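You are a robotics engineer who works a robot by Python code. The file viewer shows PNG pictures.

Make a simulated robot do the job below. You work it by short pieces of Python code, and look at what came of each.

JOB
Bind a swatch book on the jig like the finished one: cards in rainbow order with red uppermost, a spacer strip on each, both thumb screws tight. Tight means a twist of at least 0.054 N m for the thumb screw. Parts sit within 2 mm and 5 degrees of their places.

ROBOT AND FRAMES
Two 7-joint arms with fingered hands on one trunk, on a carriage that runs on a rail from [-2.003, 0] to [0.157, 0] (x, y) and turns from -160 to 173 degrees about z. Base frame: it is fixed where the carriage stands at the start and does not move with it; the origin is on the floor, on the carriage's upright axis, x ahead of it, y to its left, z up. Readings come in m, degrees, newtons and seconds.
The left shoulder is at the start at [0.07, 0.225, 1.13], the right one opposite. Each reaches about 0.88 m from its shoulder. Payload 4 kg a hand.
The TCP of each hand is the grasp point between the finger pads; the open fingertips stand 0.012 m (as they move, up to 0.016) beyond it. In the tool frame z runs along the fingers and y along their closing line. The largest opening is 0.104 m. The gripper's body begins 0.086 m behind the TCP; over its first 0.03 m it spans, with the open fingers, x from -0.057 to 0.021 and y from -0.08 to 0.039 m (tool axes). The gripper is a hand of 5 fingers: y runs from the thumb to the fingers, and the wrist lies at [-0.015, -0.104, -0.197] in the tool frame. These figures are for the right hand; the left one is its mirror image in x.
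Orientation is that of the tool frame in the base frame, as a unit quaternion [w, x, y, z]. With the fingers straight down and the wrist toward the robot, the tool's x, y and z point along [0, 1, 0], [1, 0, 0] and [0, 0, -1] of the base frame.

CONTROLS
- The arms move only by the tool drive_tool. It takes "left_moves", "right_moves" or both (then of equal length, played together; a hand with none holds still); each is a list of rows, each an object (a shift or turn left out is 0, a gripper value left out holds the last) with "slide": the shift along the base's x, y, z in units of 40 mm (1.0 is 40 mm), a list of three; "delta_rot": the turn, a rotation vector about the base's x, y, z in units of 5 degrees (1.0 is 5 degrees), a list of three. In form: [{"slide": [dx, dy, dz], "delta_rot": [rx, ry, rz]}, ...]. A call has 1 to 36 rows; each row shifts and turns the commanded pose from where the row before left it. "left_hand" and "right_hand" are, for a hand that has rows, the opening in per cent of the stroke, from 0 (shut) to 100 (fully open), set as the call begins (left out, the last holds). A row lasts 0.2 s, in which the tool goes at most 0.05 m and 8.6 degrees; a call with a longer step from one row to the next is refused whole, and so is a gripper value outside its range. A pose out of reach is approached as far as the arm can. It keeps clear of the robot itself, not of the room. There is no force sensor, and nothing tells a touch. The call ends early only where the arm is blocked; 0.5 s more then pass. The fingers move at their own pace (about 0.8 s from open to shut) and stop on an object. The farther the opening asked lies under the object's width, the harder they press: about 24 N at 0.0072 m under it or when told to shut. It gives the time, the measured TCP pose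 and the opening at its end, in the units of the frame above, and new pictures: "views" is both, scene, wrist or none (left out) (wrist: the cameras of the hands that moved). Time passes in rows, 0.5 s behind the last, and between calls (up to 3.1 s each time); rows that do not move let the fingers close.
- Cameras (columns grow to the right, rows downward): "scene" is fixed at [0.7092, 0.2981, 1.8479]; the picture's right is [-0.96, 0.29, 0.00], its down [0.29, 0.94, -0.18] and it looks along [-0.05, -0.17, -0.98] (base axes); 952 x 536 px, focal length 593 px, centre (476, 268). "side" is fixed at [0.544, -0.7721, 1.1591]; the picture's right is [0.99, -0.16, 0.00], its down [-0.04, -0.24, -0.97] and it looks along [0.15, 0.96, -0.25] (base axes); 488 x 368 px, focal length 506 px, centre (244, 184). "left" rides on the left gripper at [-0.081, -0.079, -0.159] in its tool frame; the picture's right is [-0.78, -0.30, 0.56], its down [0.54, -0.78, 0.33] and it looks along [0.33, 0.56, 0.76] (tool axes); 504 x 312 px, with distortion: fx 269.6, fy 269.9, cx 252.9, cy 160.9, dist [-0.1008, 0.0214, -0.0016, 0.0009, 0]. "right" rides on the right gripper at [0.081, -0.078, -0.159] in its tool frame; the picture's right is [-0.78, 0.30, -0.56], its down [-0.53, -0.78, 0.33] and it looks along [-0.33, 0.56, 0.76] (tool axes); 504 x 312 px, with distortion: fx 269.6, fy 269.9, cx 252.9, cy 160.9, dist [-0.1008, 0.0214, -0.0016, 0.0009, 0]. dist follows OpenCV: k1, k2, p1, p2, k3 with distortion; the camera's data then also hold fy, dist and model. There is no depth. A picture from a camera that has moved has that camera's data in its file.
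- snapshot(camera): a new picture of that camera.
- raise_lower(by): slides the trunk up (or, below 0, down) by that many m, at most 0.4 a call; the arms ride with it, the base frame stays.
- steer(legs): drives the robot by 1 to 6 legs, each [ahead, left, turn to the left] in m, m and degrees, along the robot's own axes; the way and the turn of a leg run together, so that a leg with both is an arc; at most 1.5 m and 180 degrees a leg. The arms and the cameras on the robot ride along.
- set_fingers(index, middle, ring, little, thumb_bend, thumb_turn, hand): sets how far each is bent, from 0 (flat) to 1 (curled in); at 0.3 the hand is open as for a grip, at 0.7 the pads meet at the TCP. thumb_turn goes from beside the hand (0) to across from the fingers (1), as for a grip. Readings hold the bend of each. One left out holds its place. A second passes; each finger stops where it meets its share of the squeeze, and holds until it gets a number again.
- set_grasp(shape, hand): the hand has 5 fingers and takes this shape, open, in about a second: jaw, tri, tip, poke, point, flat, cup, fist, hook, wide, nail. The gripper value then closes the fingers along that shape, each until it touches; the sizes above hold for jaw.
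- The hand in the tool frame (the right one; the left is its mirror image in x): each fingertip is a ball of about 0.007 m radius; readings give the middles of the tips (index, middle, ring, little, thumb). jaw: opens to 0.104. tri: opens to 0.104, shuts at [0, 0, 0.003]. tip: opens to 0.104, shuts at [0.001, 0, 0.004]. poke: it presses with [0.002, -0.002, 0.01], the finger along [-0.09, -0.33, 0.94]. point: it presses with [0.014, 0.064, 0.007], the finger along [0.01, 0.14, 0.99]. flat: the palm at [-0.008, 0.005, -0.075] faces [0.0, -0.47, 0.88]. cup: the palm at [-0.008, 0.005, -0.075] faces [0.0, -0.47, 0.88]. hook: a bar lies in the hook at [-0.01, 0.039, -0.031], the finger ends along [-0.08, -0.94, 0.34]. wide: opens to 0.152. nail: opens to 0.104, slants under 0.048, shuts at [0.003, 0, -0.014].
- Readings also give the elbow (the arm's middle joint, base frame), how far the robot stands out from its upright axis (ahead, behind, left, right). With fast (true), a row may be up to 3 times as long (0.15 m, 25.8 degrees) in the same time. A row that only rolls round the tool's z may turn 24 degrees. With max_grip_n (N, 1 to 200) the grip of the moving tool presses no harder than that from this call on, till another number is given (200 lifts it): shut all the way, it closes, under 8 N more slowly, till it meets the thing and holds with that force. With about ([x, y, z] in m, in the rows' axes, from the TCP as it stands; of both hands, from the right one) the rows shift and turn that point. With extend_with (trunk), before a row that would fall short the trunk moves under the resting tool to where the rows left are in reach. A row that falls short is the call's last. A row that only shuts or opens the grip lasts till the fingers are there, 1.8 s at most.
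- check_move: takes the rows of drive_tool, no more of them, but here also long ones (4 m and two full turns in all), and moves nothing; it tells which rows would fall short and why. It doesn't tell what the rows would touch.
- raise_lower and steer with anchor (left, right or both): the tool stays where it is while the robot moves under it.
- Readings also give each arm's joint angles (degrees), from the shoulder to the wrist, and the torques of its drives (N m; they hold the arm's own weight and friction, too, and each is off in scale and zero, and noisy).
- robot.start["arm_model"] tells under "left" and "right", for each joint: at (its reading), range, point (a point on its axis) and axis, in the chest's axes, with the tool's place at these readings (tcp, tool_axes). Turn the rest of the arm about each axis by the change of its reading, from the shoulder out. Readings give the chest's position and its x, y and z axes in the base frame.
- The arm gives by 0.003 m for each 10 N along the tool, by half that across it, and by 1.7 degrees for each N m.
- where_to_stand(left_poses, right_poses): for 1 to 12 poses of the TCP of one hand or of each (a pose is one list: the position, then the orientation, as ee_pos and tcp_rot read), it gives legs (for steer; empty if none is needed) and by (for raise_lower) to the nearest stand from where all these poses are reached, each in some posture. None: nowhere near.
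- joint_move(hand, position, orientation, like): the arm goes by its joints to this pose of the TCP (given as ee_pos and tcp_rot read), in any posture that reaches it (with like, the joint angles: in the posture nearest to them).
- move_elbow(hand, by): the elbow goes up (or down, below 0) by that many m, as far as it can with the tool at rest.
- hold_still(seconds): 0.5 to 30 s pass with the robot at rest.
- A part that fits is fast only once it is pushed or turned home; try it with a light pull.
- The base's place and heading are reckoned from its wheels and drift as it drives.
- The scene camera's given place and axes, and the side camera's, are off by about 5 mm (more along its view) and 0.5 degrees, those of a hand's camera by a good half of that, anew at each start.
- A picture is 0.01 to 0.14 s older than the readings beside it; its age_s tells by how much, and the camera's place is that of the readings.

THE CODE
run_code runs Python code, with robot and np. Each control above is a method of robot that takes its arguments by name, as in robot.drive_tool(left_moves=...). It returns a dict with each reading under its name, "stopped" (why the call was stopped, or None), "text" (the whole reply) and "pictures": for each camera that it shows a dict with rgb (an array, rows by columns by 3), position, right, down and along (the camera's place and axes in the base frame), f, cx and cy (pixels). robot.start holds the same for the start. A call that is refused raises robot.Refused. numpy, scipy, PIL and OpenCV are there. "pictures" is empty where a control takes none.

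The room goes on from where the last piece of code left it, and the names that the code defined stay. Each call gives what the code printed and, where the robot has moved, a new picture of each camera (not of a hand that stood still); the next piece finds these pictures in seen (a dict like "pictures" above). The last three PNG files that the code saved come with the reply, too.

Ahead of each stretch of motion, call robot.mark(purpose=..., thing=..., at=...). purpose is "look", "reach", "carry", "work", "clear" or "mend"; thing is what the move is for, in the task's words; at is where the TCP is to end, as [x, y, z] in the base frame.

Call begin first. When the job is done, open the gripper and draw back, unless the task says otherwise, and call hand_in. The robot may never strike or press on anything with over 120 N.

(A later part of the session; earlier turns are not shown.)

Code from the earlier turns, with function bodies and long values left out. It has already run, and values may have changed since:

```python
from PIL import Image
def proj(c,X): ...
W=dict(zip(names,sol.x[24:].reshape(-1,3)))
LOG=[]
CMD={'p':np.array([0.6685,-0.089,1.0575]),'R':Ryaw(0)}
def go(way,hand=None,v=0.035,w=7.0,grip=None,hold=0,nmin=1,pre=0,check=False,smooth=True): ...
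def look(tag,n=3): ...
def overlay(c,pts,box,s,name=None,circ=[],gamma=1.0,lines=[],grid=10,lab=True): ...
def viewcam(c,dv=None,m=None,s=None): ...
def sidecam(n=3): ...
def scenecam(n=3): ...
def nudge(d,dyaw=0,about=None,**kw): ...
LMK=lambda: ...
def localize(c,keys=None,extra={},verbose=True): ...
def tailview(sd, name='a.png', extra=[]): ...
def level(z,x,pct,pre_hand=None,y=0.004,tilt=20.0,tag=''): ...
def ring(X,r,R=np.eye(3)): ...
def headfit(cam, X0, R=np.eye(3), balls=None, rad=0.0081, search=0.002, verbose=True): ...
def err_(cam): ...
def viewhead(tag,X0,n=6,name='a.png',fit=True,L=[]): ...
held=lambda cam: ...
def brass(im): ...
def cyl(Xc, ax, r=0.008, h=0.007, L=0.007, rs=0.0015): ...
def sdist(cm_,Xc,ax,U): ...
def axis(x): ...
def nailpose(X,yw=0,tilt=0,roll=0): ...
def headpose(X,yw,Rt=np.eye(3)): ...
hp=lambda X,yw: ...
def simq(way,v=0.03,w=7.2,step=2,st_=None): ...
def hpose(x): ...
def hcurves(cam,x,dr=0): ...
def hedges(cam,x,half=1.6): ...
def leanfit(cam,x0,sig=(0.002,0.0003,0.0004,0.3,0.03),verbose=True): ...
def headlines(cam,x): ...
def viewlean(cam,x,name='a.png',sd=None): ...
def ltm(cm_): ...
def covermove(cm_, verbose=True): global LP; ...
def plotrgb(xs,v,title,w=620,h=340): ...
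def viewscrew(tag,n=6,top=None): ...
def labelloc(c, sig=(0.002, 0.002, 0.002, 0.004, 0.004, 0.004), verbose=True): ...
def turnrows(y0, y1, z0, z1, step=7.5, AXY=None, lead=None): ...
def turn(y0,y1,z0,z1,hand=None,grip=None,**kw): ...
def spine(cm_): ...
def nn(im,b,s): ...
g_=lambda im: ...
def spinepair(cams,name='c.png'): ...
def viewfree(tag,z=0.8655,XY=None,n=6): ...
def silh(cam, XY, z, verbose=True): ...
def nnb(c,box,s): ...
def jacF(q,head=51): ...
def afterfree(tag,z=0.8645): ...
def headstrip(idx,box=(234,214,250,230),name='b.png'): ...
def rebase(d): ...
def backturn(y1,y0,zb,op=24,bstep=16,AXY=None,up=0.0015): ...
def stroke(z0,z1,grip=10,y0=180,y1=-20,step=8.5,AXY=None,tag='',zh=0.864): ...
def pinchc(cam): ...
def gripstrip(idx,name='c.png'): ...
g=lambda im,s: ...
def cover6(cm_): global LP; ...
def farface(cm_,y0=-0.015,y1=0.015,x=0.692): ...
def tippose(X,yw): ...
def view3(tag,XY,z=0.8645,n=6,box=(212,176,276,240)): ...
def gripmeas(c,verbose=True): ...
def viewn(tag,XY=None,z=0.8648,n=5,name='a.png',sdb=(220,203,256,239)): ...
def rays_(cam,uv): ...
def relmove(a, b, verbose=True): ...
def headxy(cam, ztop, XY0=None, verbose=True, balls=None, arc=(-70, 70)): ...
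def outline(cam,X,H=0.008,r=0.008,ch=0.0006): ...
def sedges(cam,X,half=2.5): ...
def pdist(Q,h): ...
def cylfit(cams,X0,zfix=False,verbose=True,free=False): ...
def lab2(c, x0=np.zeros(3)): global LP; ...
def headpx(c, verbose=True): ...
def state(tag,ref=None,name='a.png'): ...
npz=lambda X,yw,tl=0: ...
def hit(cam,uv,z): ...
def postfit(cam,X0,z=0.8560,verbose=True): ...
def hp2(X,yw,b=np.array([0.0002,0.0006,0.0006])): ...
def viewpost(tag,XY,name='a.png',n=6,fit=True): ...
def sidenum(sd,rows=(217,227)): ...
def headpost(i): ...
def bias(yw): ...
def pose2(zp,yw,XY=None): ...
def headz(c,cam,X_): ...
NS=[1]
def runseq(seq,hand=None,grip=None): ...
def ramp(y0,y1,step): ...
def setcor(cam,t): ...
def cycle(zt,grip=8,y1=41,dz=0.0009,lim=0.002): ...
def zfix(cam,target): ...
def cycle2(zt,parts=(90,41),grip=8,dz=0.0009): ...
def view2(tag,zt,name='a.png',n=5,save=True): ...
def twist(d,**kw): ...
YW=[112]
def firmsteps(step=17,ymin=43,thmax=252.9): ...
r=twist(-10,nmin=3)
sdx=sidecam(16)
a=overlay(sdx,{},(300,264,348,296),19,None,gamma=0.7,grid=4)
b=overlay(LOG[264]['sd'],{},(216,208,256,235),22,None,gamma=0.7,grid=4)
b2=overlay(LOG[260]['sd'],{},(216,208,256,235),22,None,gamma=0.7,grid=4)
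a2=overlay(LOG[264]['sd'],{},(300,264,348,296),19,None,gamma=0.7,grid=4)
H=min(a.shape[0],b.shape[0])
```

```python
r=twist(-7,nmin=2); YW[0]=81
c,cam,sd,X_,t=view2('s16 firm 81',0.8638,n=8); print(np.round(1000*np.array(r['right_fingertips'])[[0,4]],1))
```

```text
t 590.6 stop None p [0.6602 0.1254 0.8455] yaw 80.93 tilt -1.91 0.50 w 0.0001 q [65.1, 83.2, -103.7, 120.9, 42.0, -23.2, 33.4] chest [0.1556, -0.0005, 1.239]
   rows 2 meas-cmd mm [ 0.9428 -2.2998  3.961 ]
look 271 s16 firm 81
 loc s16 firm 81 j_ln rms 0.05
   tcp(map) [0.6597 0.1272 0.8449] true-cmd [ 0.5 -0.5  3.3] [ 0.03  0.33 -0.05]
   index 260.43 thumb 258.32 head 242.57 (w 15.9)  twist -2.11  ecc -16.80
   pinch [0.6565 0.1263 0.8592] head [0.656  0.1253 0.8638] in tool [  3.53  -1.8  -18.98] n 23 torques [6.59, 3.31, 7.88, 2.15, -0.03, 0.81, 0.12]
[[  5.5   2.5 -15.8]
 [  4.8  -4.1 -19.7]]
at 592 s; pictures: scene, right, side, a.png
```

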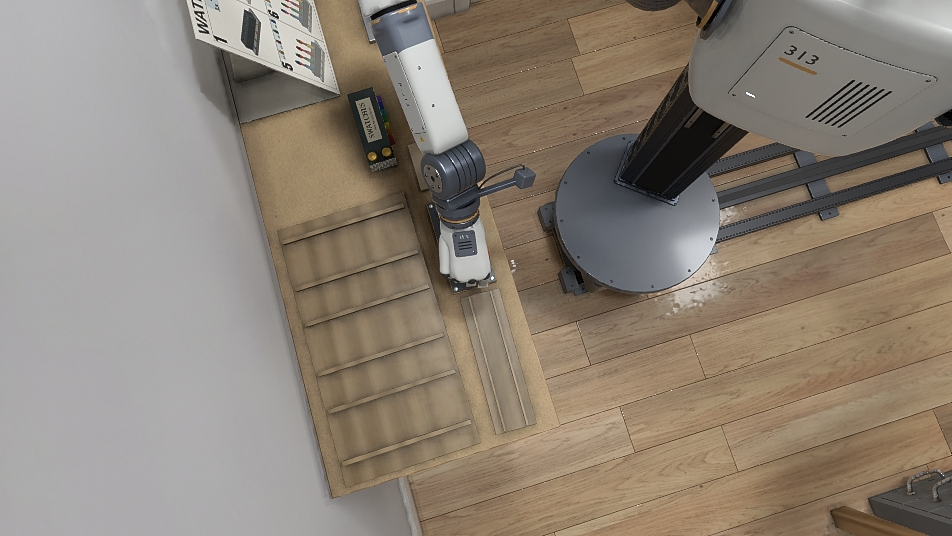

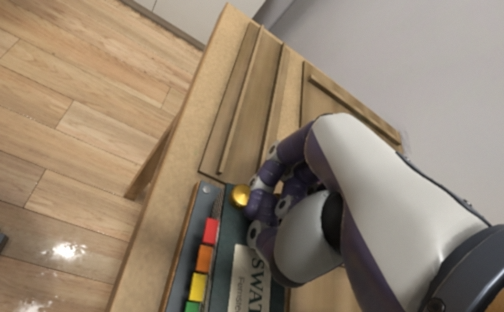

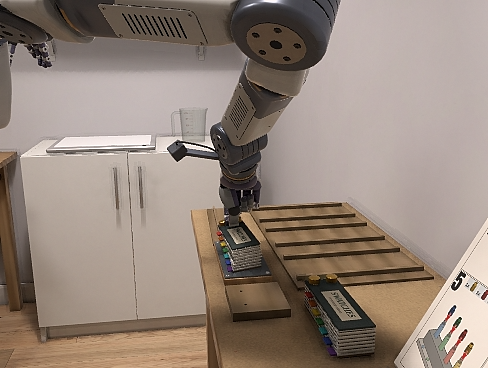

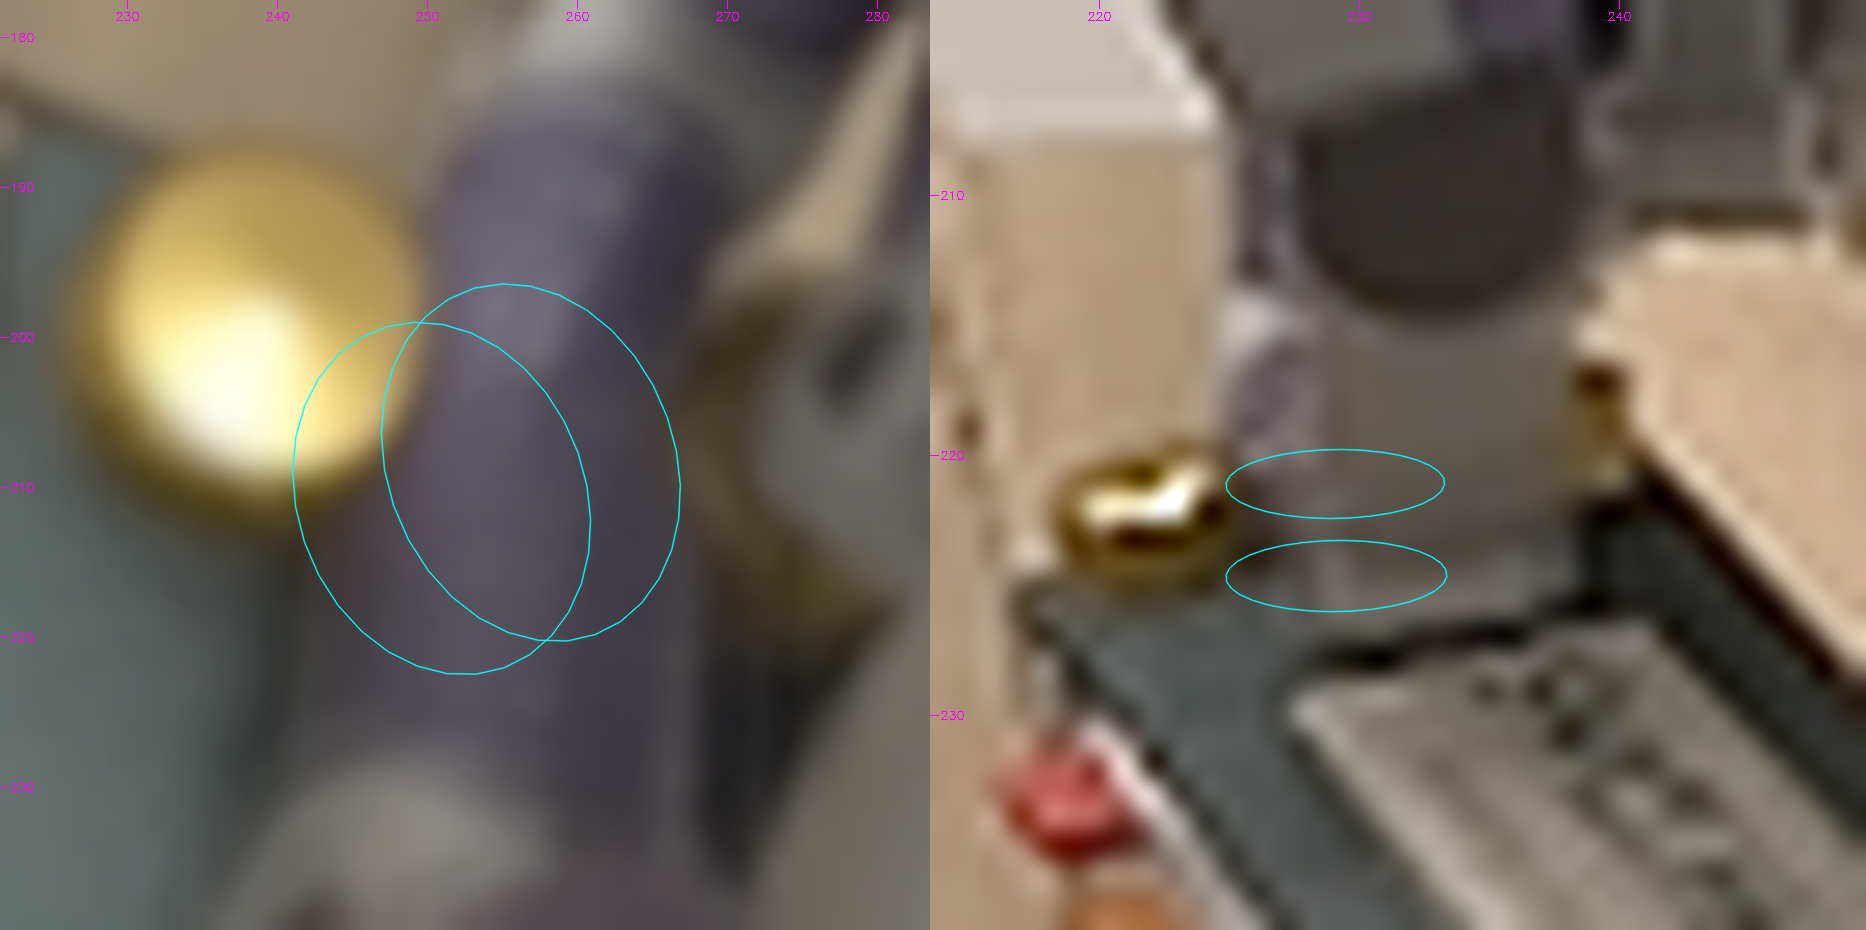

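```python
robot.mark(purpose='mend',thing='swatch book',at=[0.660,0.127,0.850])
r=nudge([0,0,0.003],hand=10,grip=5,hold=1)
sda=sidecam(4)
r=nudge([0,0,0.002],hand=23,hold=1)
c,cam,sd,X_,t=view2('let down 3',0.8638); 
Image.fromarray(np.hstack([overlay(s,{},(205,200,280,290),9,None,gamma=0.7) for s in (sda,sd)])).save('b.png'); tailview(sd,'c.png')
```

```text
t 593.4 stop None p [0.6593 0.1264 0.8493] yaw 80.93 tilt -2.03 0.51 w 0.0097 q [65.3, 83.4, -103.6, 121.2, 42.4, -23.3, 33.1] chest [0.1557, -0.0003, 1.239]
   rows 2 meas-cmd mm [ 0.0428 -1.2998  4.761 ]
t 594.0 stop None p [0.6599 0.1256 0.8518] yaw 80.93 tilt -2.04 0.39 w 0.0245 q [65.5, 83.7, -103.5, 121.5, 42.8, -23.6, 32.8] chest [0.1555, -0.0003, 1.239]
   rows 2 meas-cmd mm [ 0.6428 -2.0998  5.261 ]
look 272 let down 3
 loc let down 3 j_ln rms 0.02
   tcp(map) [0.659  0.1266 0.8504] true-cmd [-0.2 -1.1  3.9] [0.1  0.26 0.02]
   index 262.64 thumb 248.47 head 250.71 (w 26.0)  twist -14.18  ecc -4.84
   pinch [0.6558 0.1257 0.8647] head [0.6551 0.1275 0.8638] in tool [  4.07   0.76 -13.31] n 55 torques [6.48, 4.43, 8.16, 1.1, -0.16, 0.58, 0.03]
at 594 s; pictures: scene, right, side, a.png, b.png, c.png
```

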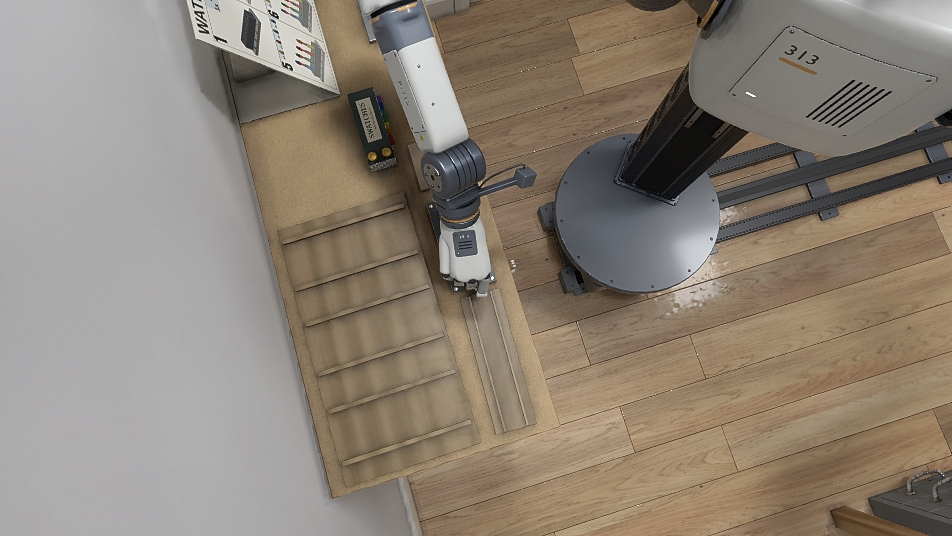

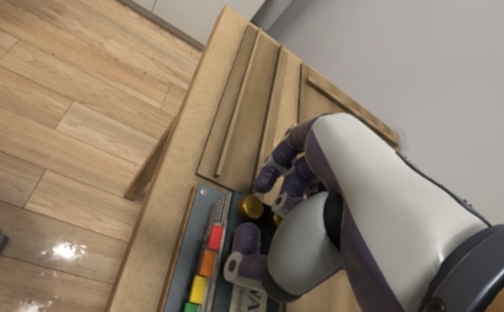

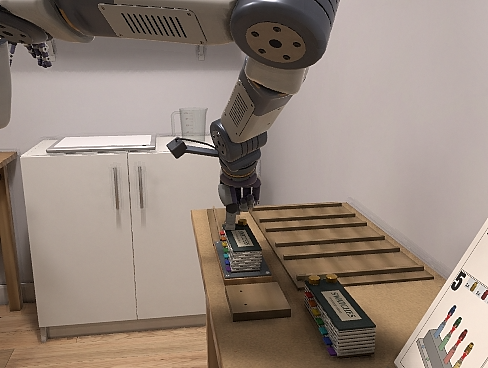

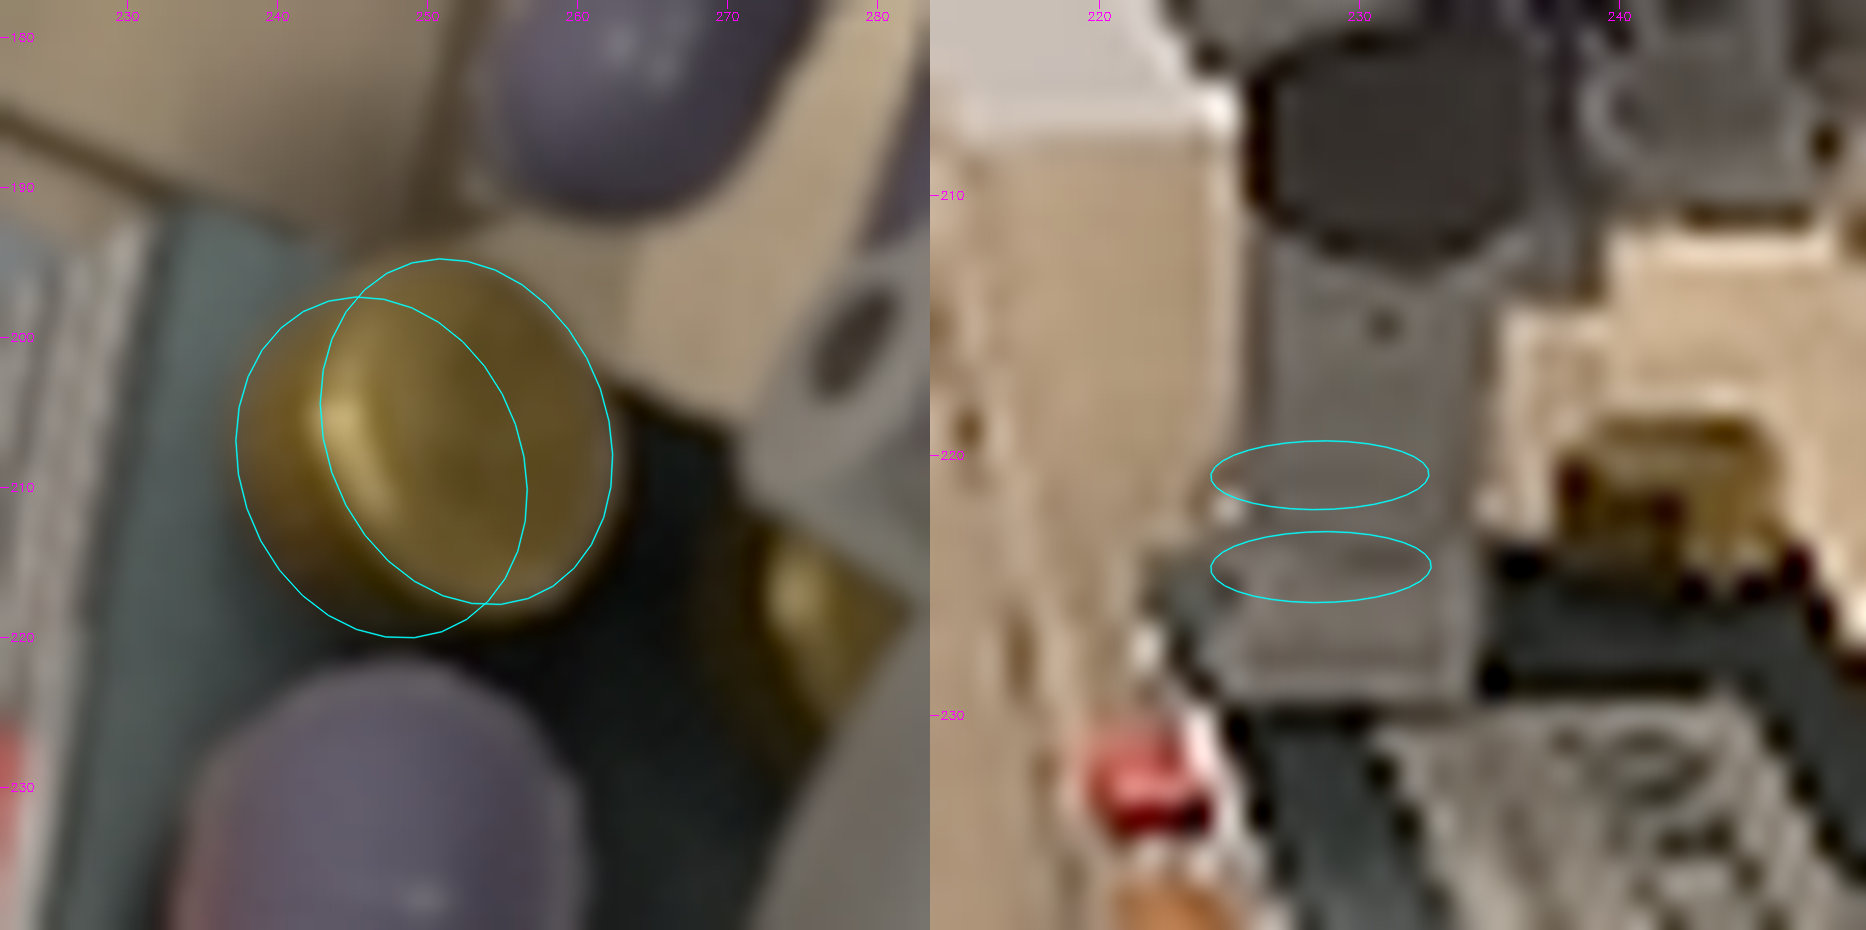

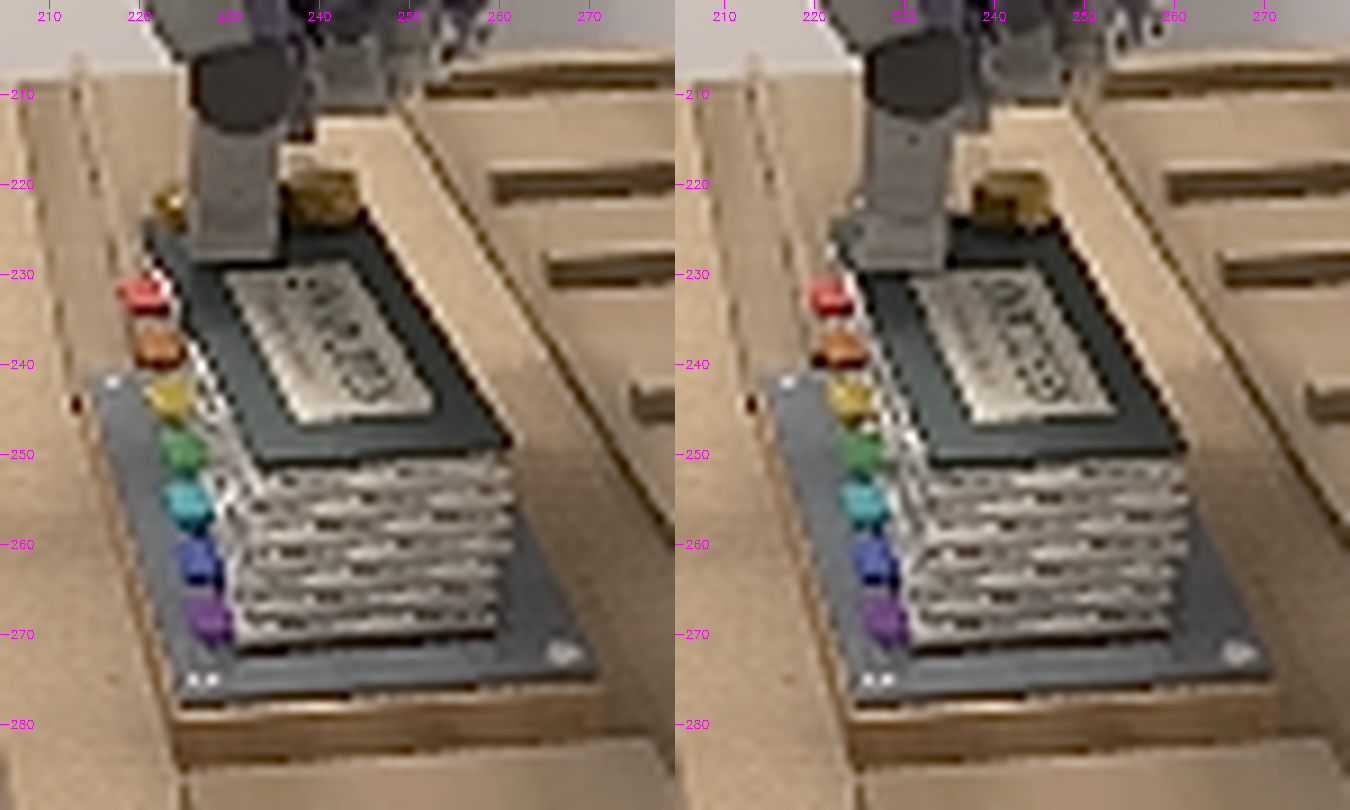

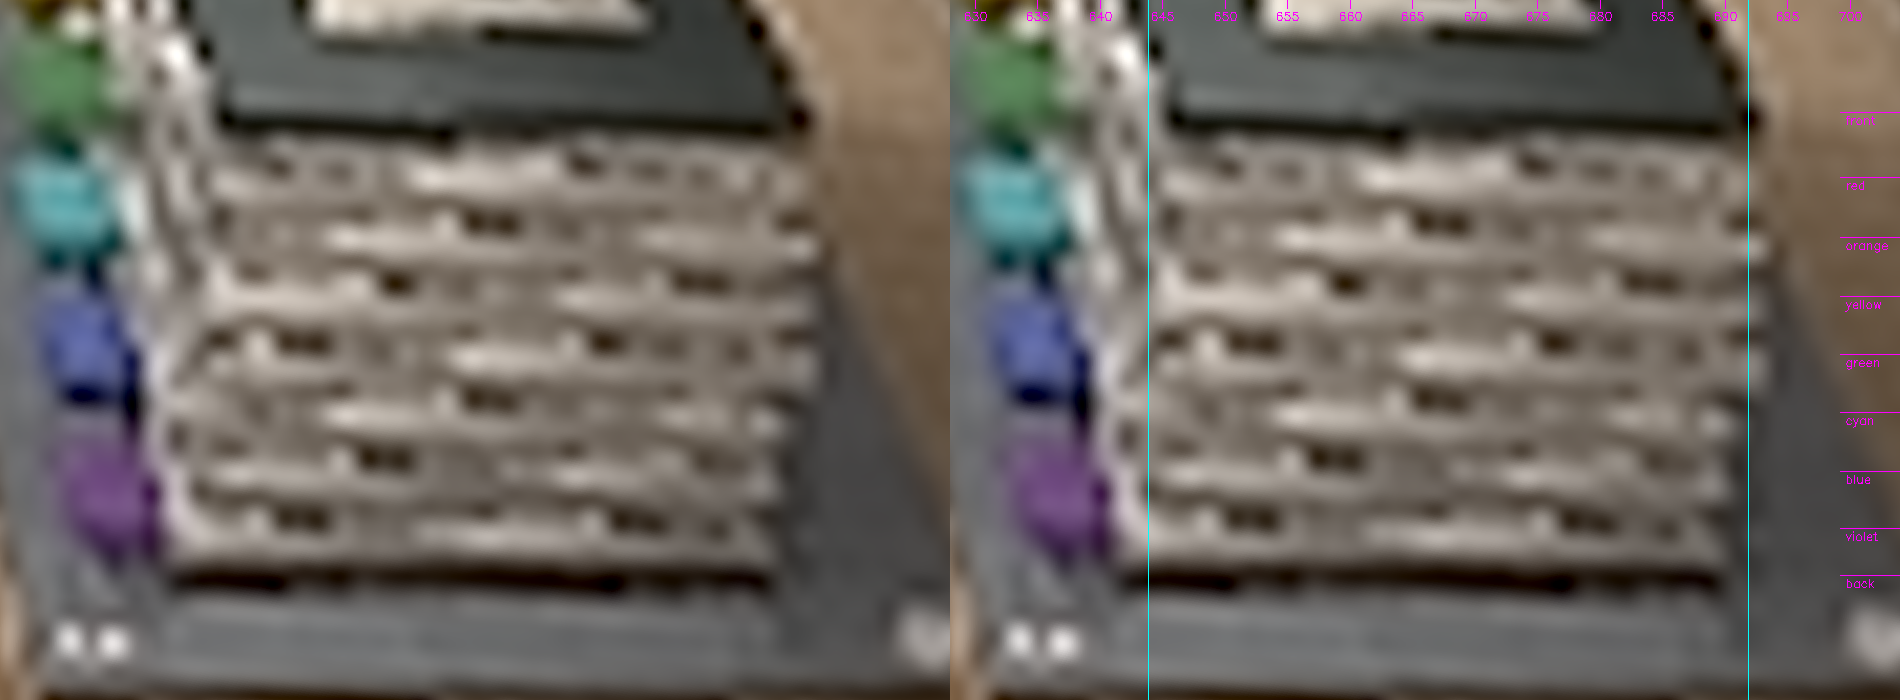

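```python
import inspect
c=look('after settle',n=5); cam=localize(c); sd=sidecam(12); sc=scenecam(6)
print(covermove(cam)); cover6(cam)
a=overlay(sd,{},(190,195,300,295),9,None,gamma=0.7); b=overlay(cam,{},(0,0,504,312),2,None,gamma=0.7,grid=0)
Image.fromarray(a).save('a.png'); Image.fromarray(b).save('b.png'); tailview(sd,'c.png')
```

```text
look 273 after settle
 loc after settle  rms 0.00
   tcp(map) [0.659  0.1269 0.8505] true-cmd [-0.2 -0.8  4. ] [0.11 0.26 0.02]
   cover moved [-3.36 -1.6 ] yaw 2.54 n 153 cost/n 0.61
[-0.0034 -0.0016  0.0444]
   cover [  4.88 -61.76 -16.81] [-60.85  20.3  -54.64] cost 0.032
at 594 s; pictures: a.png, b.png, c.png
```

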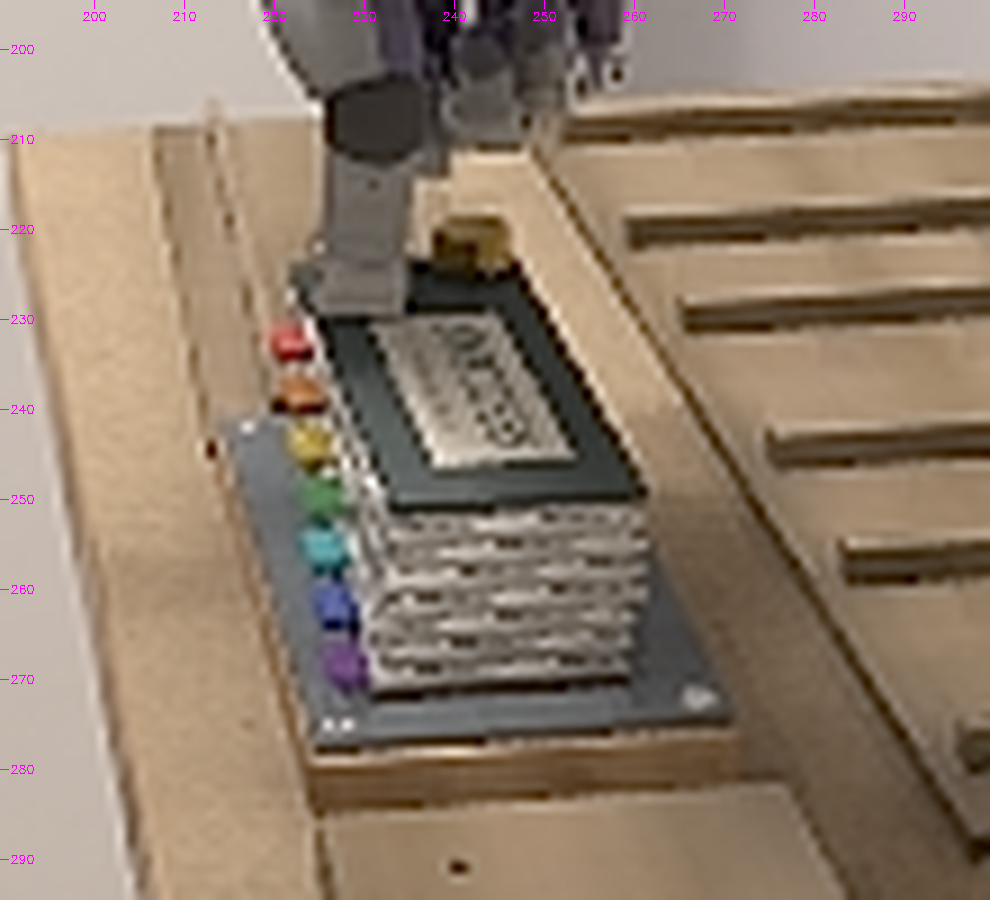

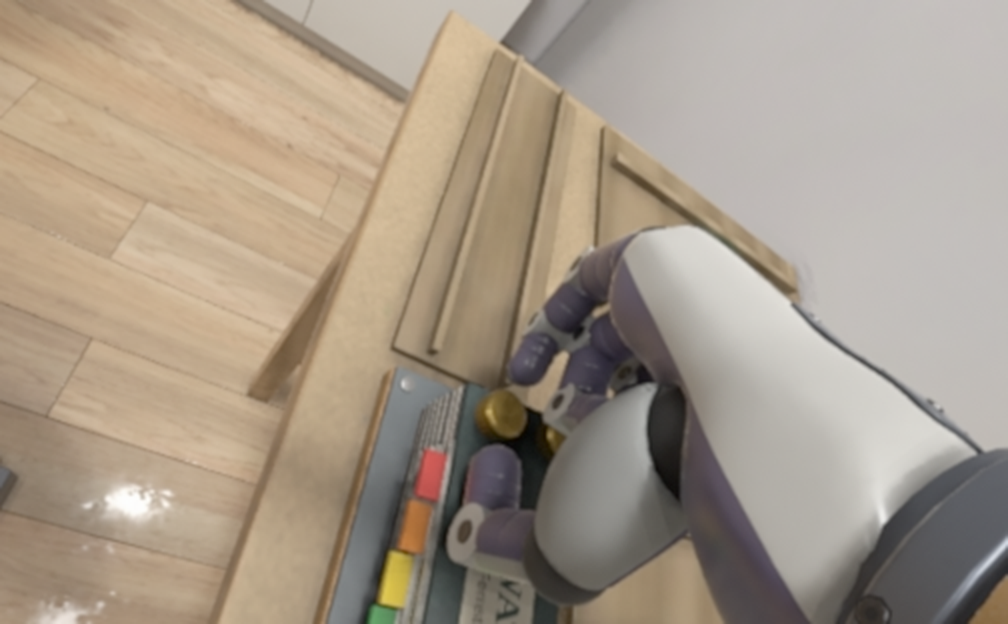

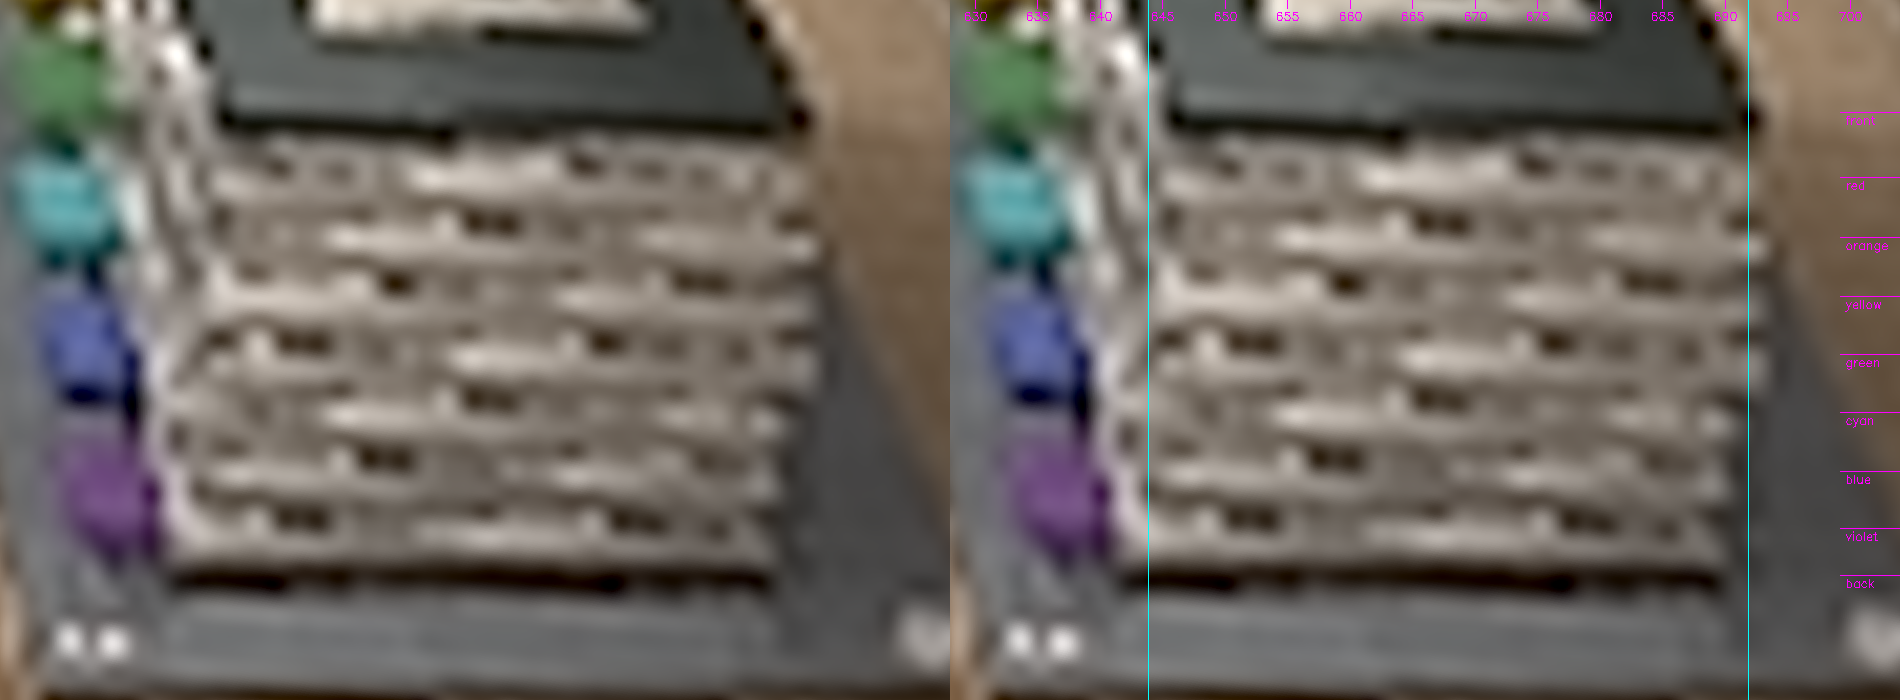

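```python
rebase([-0.0004,-0.0012,0.0034]); AX2=np.array([0.6812,0.1272]); HXY=(0.6815,0.1272); NS[0]=17
p0=CMD['p'].copy(); pc,Rc=pose2(0.8640,122)
pa,Ra=pose2(0.8775,88,np.array([0.6565,0.1268])); pb,Rb=pose2(0.8775,116,np.array([0.6795,0.1272]))
print(p0,pa,pb,pc)
robot.mark(purpose='reach',thing='first thumb screw',at=[float(v) for v in pc])
go([(p0+[0,0,0.007],CMD['R']),(pa,Ra),(pb,Rb),(pc+[0,0,0.007],Rc),(pc,Rc)],hand=21,v=0.02)
YW[0]=122
c,t=state('s1 retest open',name='a.png')
k=viewcam(c); X_,E_=cylfit([k],[0.6815,0.1272,0.8641],zfix=True); print(X_,1000*k['tR'].T@(X_-k['tp']))
```

```text
[0.6589 0.1265 0.8499] [0.6586 0.1278 0.8627] [0.681  0.1296 0.8627] [0.6825 0.1298 0.8492]
t 596.5 stop None p [0.683  0.1294 0.8506] yaw 122.15 tilt -2.13 0.34 w 0.0221 q [69.7, 77.0, -101.5, 101.5, 122.1, -38.6, -72.9] chest [0.1572, -0.0001, 1.241]
   rows 10 meas-cmd mm [ 0.5002 -0.3928  1.3599]
look 274 s1 retest open
 loc s1 retest open j_ln rms 0.03
   tcp(map) [0.6832 0.1298 0.8504] true-cmd [ 0.7 -0.   1.2] [-0.01  0.19  0.07]
   pinch [0.6813 0.1269 0.8647] balls [[0.672, 0.1443, 0.864], [0.6918, 0.112, 0.8649]] tips [[1.8, 18.7, -12.9], [2.2, -19.1, -15.2]]
   head in tool [  3.05  -1.19 -15.51] 50
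   index 262.60 thumb 246.84 head 252.64 (w 24.0)  twist -15.76  ecc -2.08
   torques [8.07, 3.65, 8.38, 0.48, 0.35, 0.26, 0.06]
   head top [0.6818 0.128  0.8641] H,r [8. 8.] rms px 0.61 [50]
[0.6818 0.128  0.8641] [  2.0911  -0.261  -13.6777]
at 597 s; pictures: scene, right, side, a.png
```

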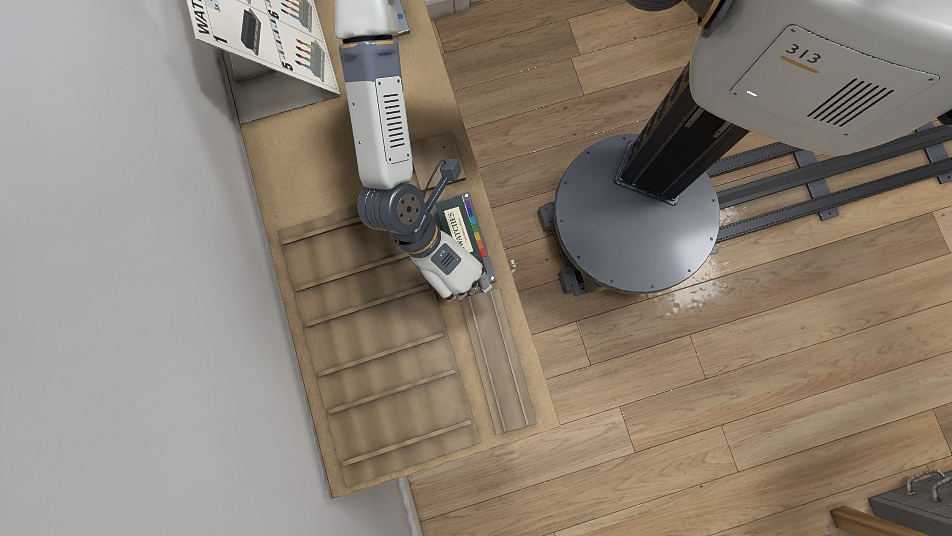

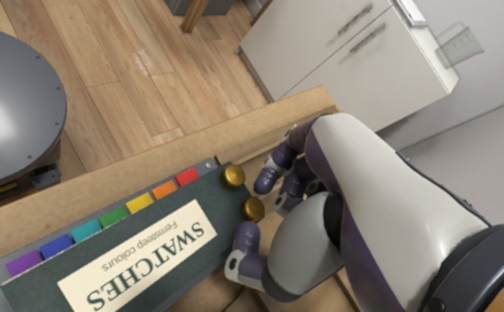

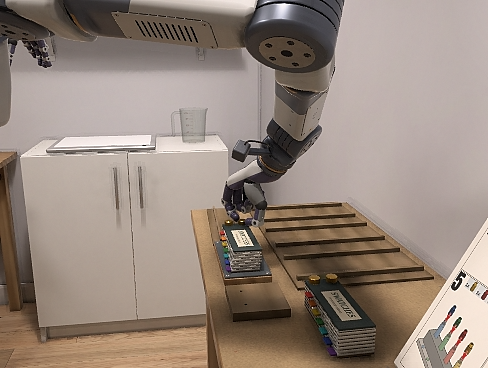

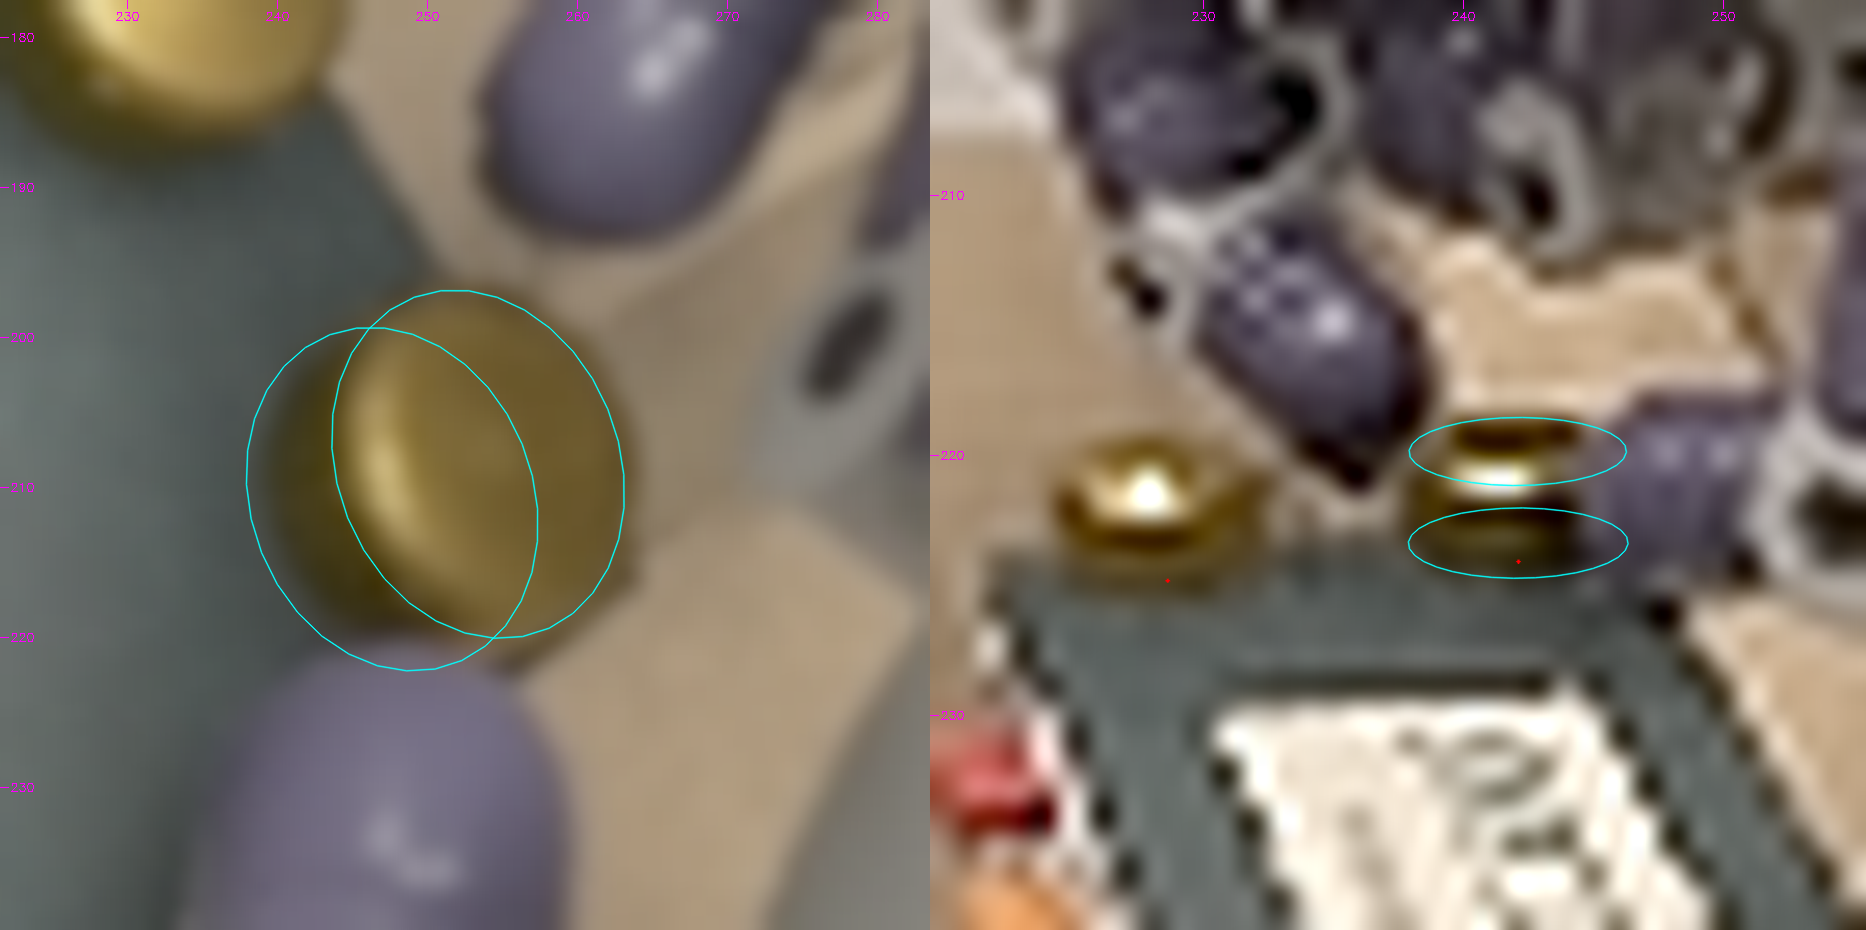

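```python
print(k['position'])
Xn_,En_=cylfit([k],[0.655,0.1268,0.8641],zfix=True); Xf_,Ef_=cylfit([k],[0.6815,0.1275,0.8641],zfix=True); print(1000*(Xf_-Xn_))
print(covermove(k))
sd=c['sd']; s_=sd['rgb'].astype(float)
print('    ',np.arange(223,248))
for row in range(216,228): print(row,np.round(s_[row,223:248].mean(1)).astype(int))
print(proj(sd,np.array([[0.6551,0.1269,0.8641],[0.6813,0.1272,0.8641]])))
LL=[ring(Xn_-[0,0,0.0006],0.0079),ring(Xn_-[0,0,0.0076],0.008),ring(Xf_-[0,0,0.0006],0.0079),ring(Xf_-[0,0,0.0076],0.008)]
overlay(k,{},(200,150,290,240),11,'a.png',gamma=0.65,lines=LL);
```

```text
[0.6586 0.0185 1.0085]
   head top [0.6554 0.1282 0.8641] H,r [8. 8.] rms px 0.83 [60]
   head top [0.6818 0.128  0.8641] H,r [8. 8.] rms px 0.63 [50]
[26.4487 -0.1947  0.    ]
   cover moved [-1.1   0.37] yaw 0.59 n 7192 cost/n 0.19
[-0.0011  0.0004  0.0104]
     [223 224 225 226 227 228 229 230 231 232 233 234 235 236 237 238 239 240 241 242 243 244 245 246 247]
216 [118 117 113 114 116 103 113  40  34  56  59  74  66  59  47  23 104 162 151 148 141 145 152 146 131]
217 [120 119 116 115 112 103 108 105  34  35  48  49  49  44  36  15  66 169 143 145 144 147 156 159 159]
218 [113 116 113 114 113 104 106 116 108  43  28  30  33  29  19   3  64 164 153 149 151 177 175 147  51]
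219 [115 118 115 114 103  93  92 109 109 100  45  18  20   9   6   8  77  23  22  22  22  18  92  59  67]
220 [111 104  95  72  52  51  51  70  78 106  80  13   2  13  19  57  54  50  31  31  41  53  63  71  77]
221 [113  91  78 124 128 242  72  82  62  40  70  99  44   2  56  35  38 147 248 243  73  53  63  58  61]
222 [112  81  24 113 189 247 144  57  31  37  85  77 131 108 102  32  23  14  18  15   4   6  58  47  53]
223 [118  91  35  29  23  23  21  30  39  36  78  56  78  63  63  26  24  26  33  31  12   8  46  40  40]
224 [64 68 44 40 42 33 37 38 35 39 42 34 46 42 47 46 20 22 22 15  9  6 23 36 33]
225 [52 55 39 37 33 33 28 26 42 45 58 41 52 48 49 46 48 38 44 26 26 30 55 32 44]
226 [47 58 61 58 60 50 54 52 53 57 62 60 59 55 54 49 58 55 49 45 41 38 34 32 13]
227 [28 63 61 61 60 54 57 61 64 59 61 64 60 61 57 59 60 53 49 46 45 42 39 49 44]
[[228.5167 220.413 ]
 [242.2539 219.6296]]
at 597 s; pictures: a.png
```

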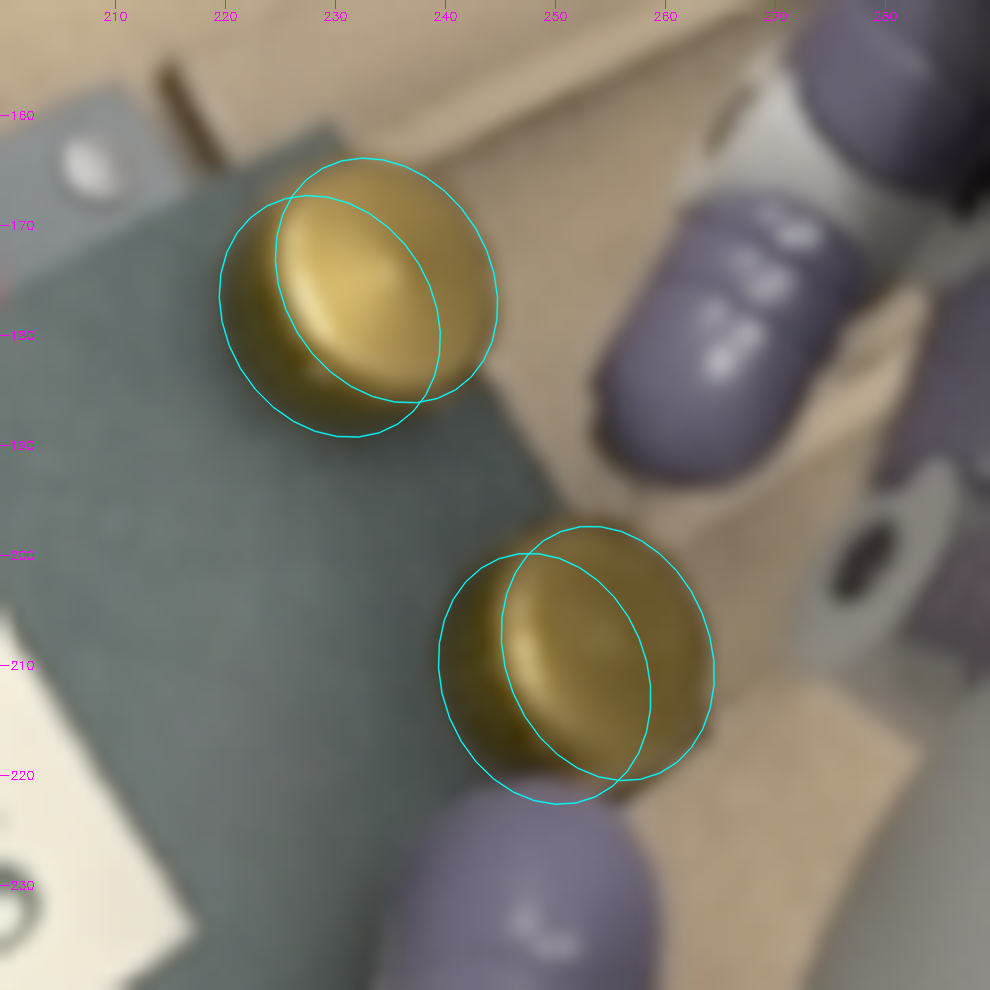

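```python
cover6(k)
print([(i,l['tag']) for i,l in enumerate(LOG) if i>225])
print({kk:W[kk] for kk in W if kk.startswith('j_')})
print(LMK())
```

```text
cover [-1.15  0.29  0.74] [ 0.59 -0.14  0.63] cost 0.171
[(226, 's5 back'), (227, 's6 end'), (228, 's6 back'), (229, 's7 end'), (230, 's7 back'), (231, 's8 end'), (232, 's8 back'), (233, 's9 end'), (234, 's9 back'), (235, 's10 at 90'), (236, 's10 at 41'), (237, 's10 back'), (238, 's11 at 90'), (239, 's11 at 41'), (240, 's11 back'), (241, 's12 at 107'), (242, 's12 at 74'), (243, 's12 at 41'), (244, 's12 back'), (245, 's13 at 107'), (246, 's13 at 74'), (247, 's13 at 41'), (248, 's13 back'), (249, 's14 at 107'), (250, 's14 at 74'), (251, 's14 at 41'), (252, 's14 back'), (253, 's15 light'), (254, 's15 firm'), (255, 's15 twist 15'), (256, 's15 twist 28'), (257, 's15 firm 95'), (258, 's15 firm 78'), (259, 's15 firm 61'), (260, 's15 firm 44'), (261, 'loaded 44'), (262, 'eased 44'), (263, 'eased 44 b'), (264, 's15 back'), (265, 's16 light'), (266, 's16 firm'), (267, 's16 twist 10'), (268, 's16 twist 20'), (269, 's16 firm 104'), (270, 's16 firm 88'), (271, 's16 firm 81'), (272, 'let down 3'), (273, 'after settle'), (274, 's1 retest open')]
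{'j_lf': array([0.7015, 0.1451, 0.8158]), 'j_ln': array([0.6353, 0.1451, 0.8158]), 'j_rf': array([ 0.701 , -0.0107,  0.8157]), 'j_rn': array([ 0.6348, -0.0106,  0.8157])}
['j_lf', 'j_ln', 'j_rf', 'j_rn']
at 597 s; pictures: none, as the robot has not moved
```

```python
for i in [228,232,237,240,241,244,245,248,252,253,254,255,256,264,265,266,267,268,269,274]:
    l=LOG[i]; kk=viewcam(l); print(i,l['tag'],list(l.get('obs',{})),end=' '); cover6(kk)
```

```text
228 s6 back ['j_ln']    cover [-1.47 -1.3  -0.32] [ 0.51 -0.32  0.41] cost 0.184
232 s8 back ['j_ln']    cover [-1.09 -1.73  0.34] [ 0.42 -0.48  0.83] cost 0.186
237 s10 back ['j_ln']    cover [-0.99 -1.08 -0.57] [ 0.6  -0.15  0.94] cost 0.190
240 s11 back ['j_ln']    cover [-1.28 -0.92 -0.9 ] [ 0.45 -0.42  1.03] cost 0.186
241 s12 at 107 ['j_ln']    cover [ 0.04 -0.06 -1.79] [ 1.05 -0.46  1.13] cost 0.328
244 s12 back ['j_ln']    cover [-1.07 -1.04 -0.87] [ 0.57 -0.79  1.04] cost 0.182
245 s13 at 107 ['j_ln']    cover [ 0.22  0.29 -3.02] [ 0.06 -0.19  0.88] cost 0.308
248 s13 back ['j_ln']    cover [-0.84 -1.33 -0.55] [ 0.55 -0.66  0.99] cost 0.182
252 s14 back ['j_ln']    cover [-1.35 -1.01 -0.53] [0.54 0.05 1.34] cost 0.198
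253 s15 light ['j_ln']    cover [-1.33 -0.93 -0.81] [ 0.53 -0.03  1.18] cost 0.183
254 s15 firm ['j_ln']    cover [-1.36 -0.64 -1.26] [ 0.53 -0.19  1.2 ] cost 0.187
255 s15 twist 15 ['j_ln']    cover [-0.54  0.63 -1.2 ] [ 1.01 -0.05  0.89] cost 0.228
256 s15 twist 28 ['j_ln']    cover [-0.2   0.85 -1.4 ] [1.13 0.03 0.92] cost 0.254
264 s15 back ['j_ln']    cover [-1.49 -1.24 -0.78] [ 0.58 -0.5   1.2 ] cost 0.189
265 s16 light ['j_ln']    cover [-1.23 -1.55 -0.12] [0.6  0.38 1.31] cost 0.196
266 s16 firm ['j_ln']    cover [-1.09 -1.02 -1.08] [0.53 0.09 1.2 ] cost 0.190
267 s16 twist 10 ['j_ln']    cover [-0.84 -0.54 -1.26] [0.46 0.39 0.55] cost 0.203
268 s16 twist 20 ['j_ln']    cover [-0.29  0.57 -0.75] [ 1.2  -0.24  0.97] cost 0.228
269 s16 firm 104 ['j_ln']    cover [ 0.51  0.31 -3.06] [-0.38  0.46  0.59] cost 0.302
274 s1 retest open ['j_ln']    cover [-1.15  0.29  0.74] [ 0.59 -0.14  0.63] cost 0.171
at 597 s; pictures: none, as the robot has not moved
```

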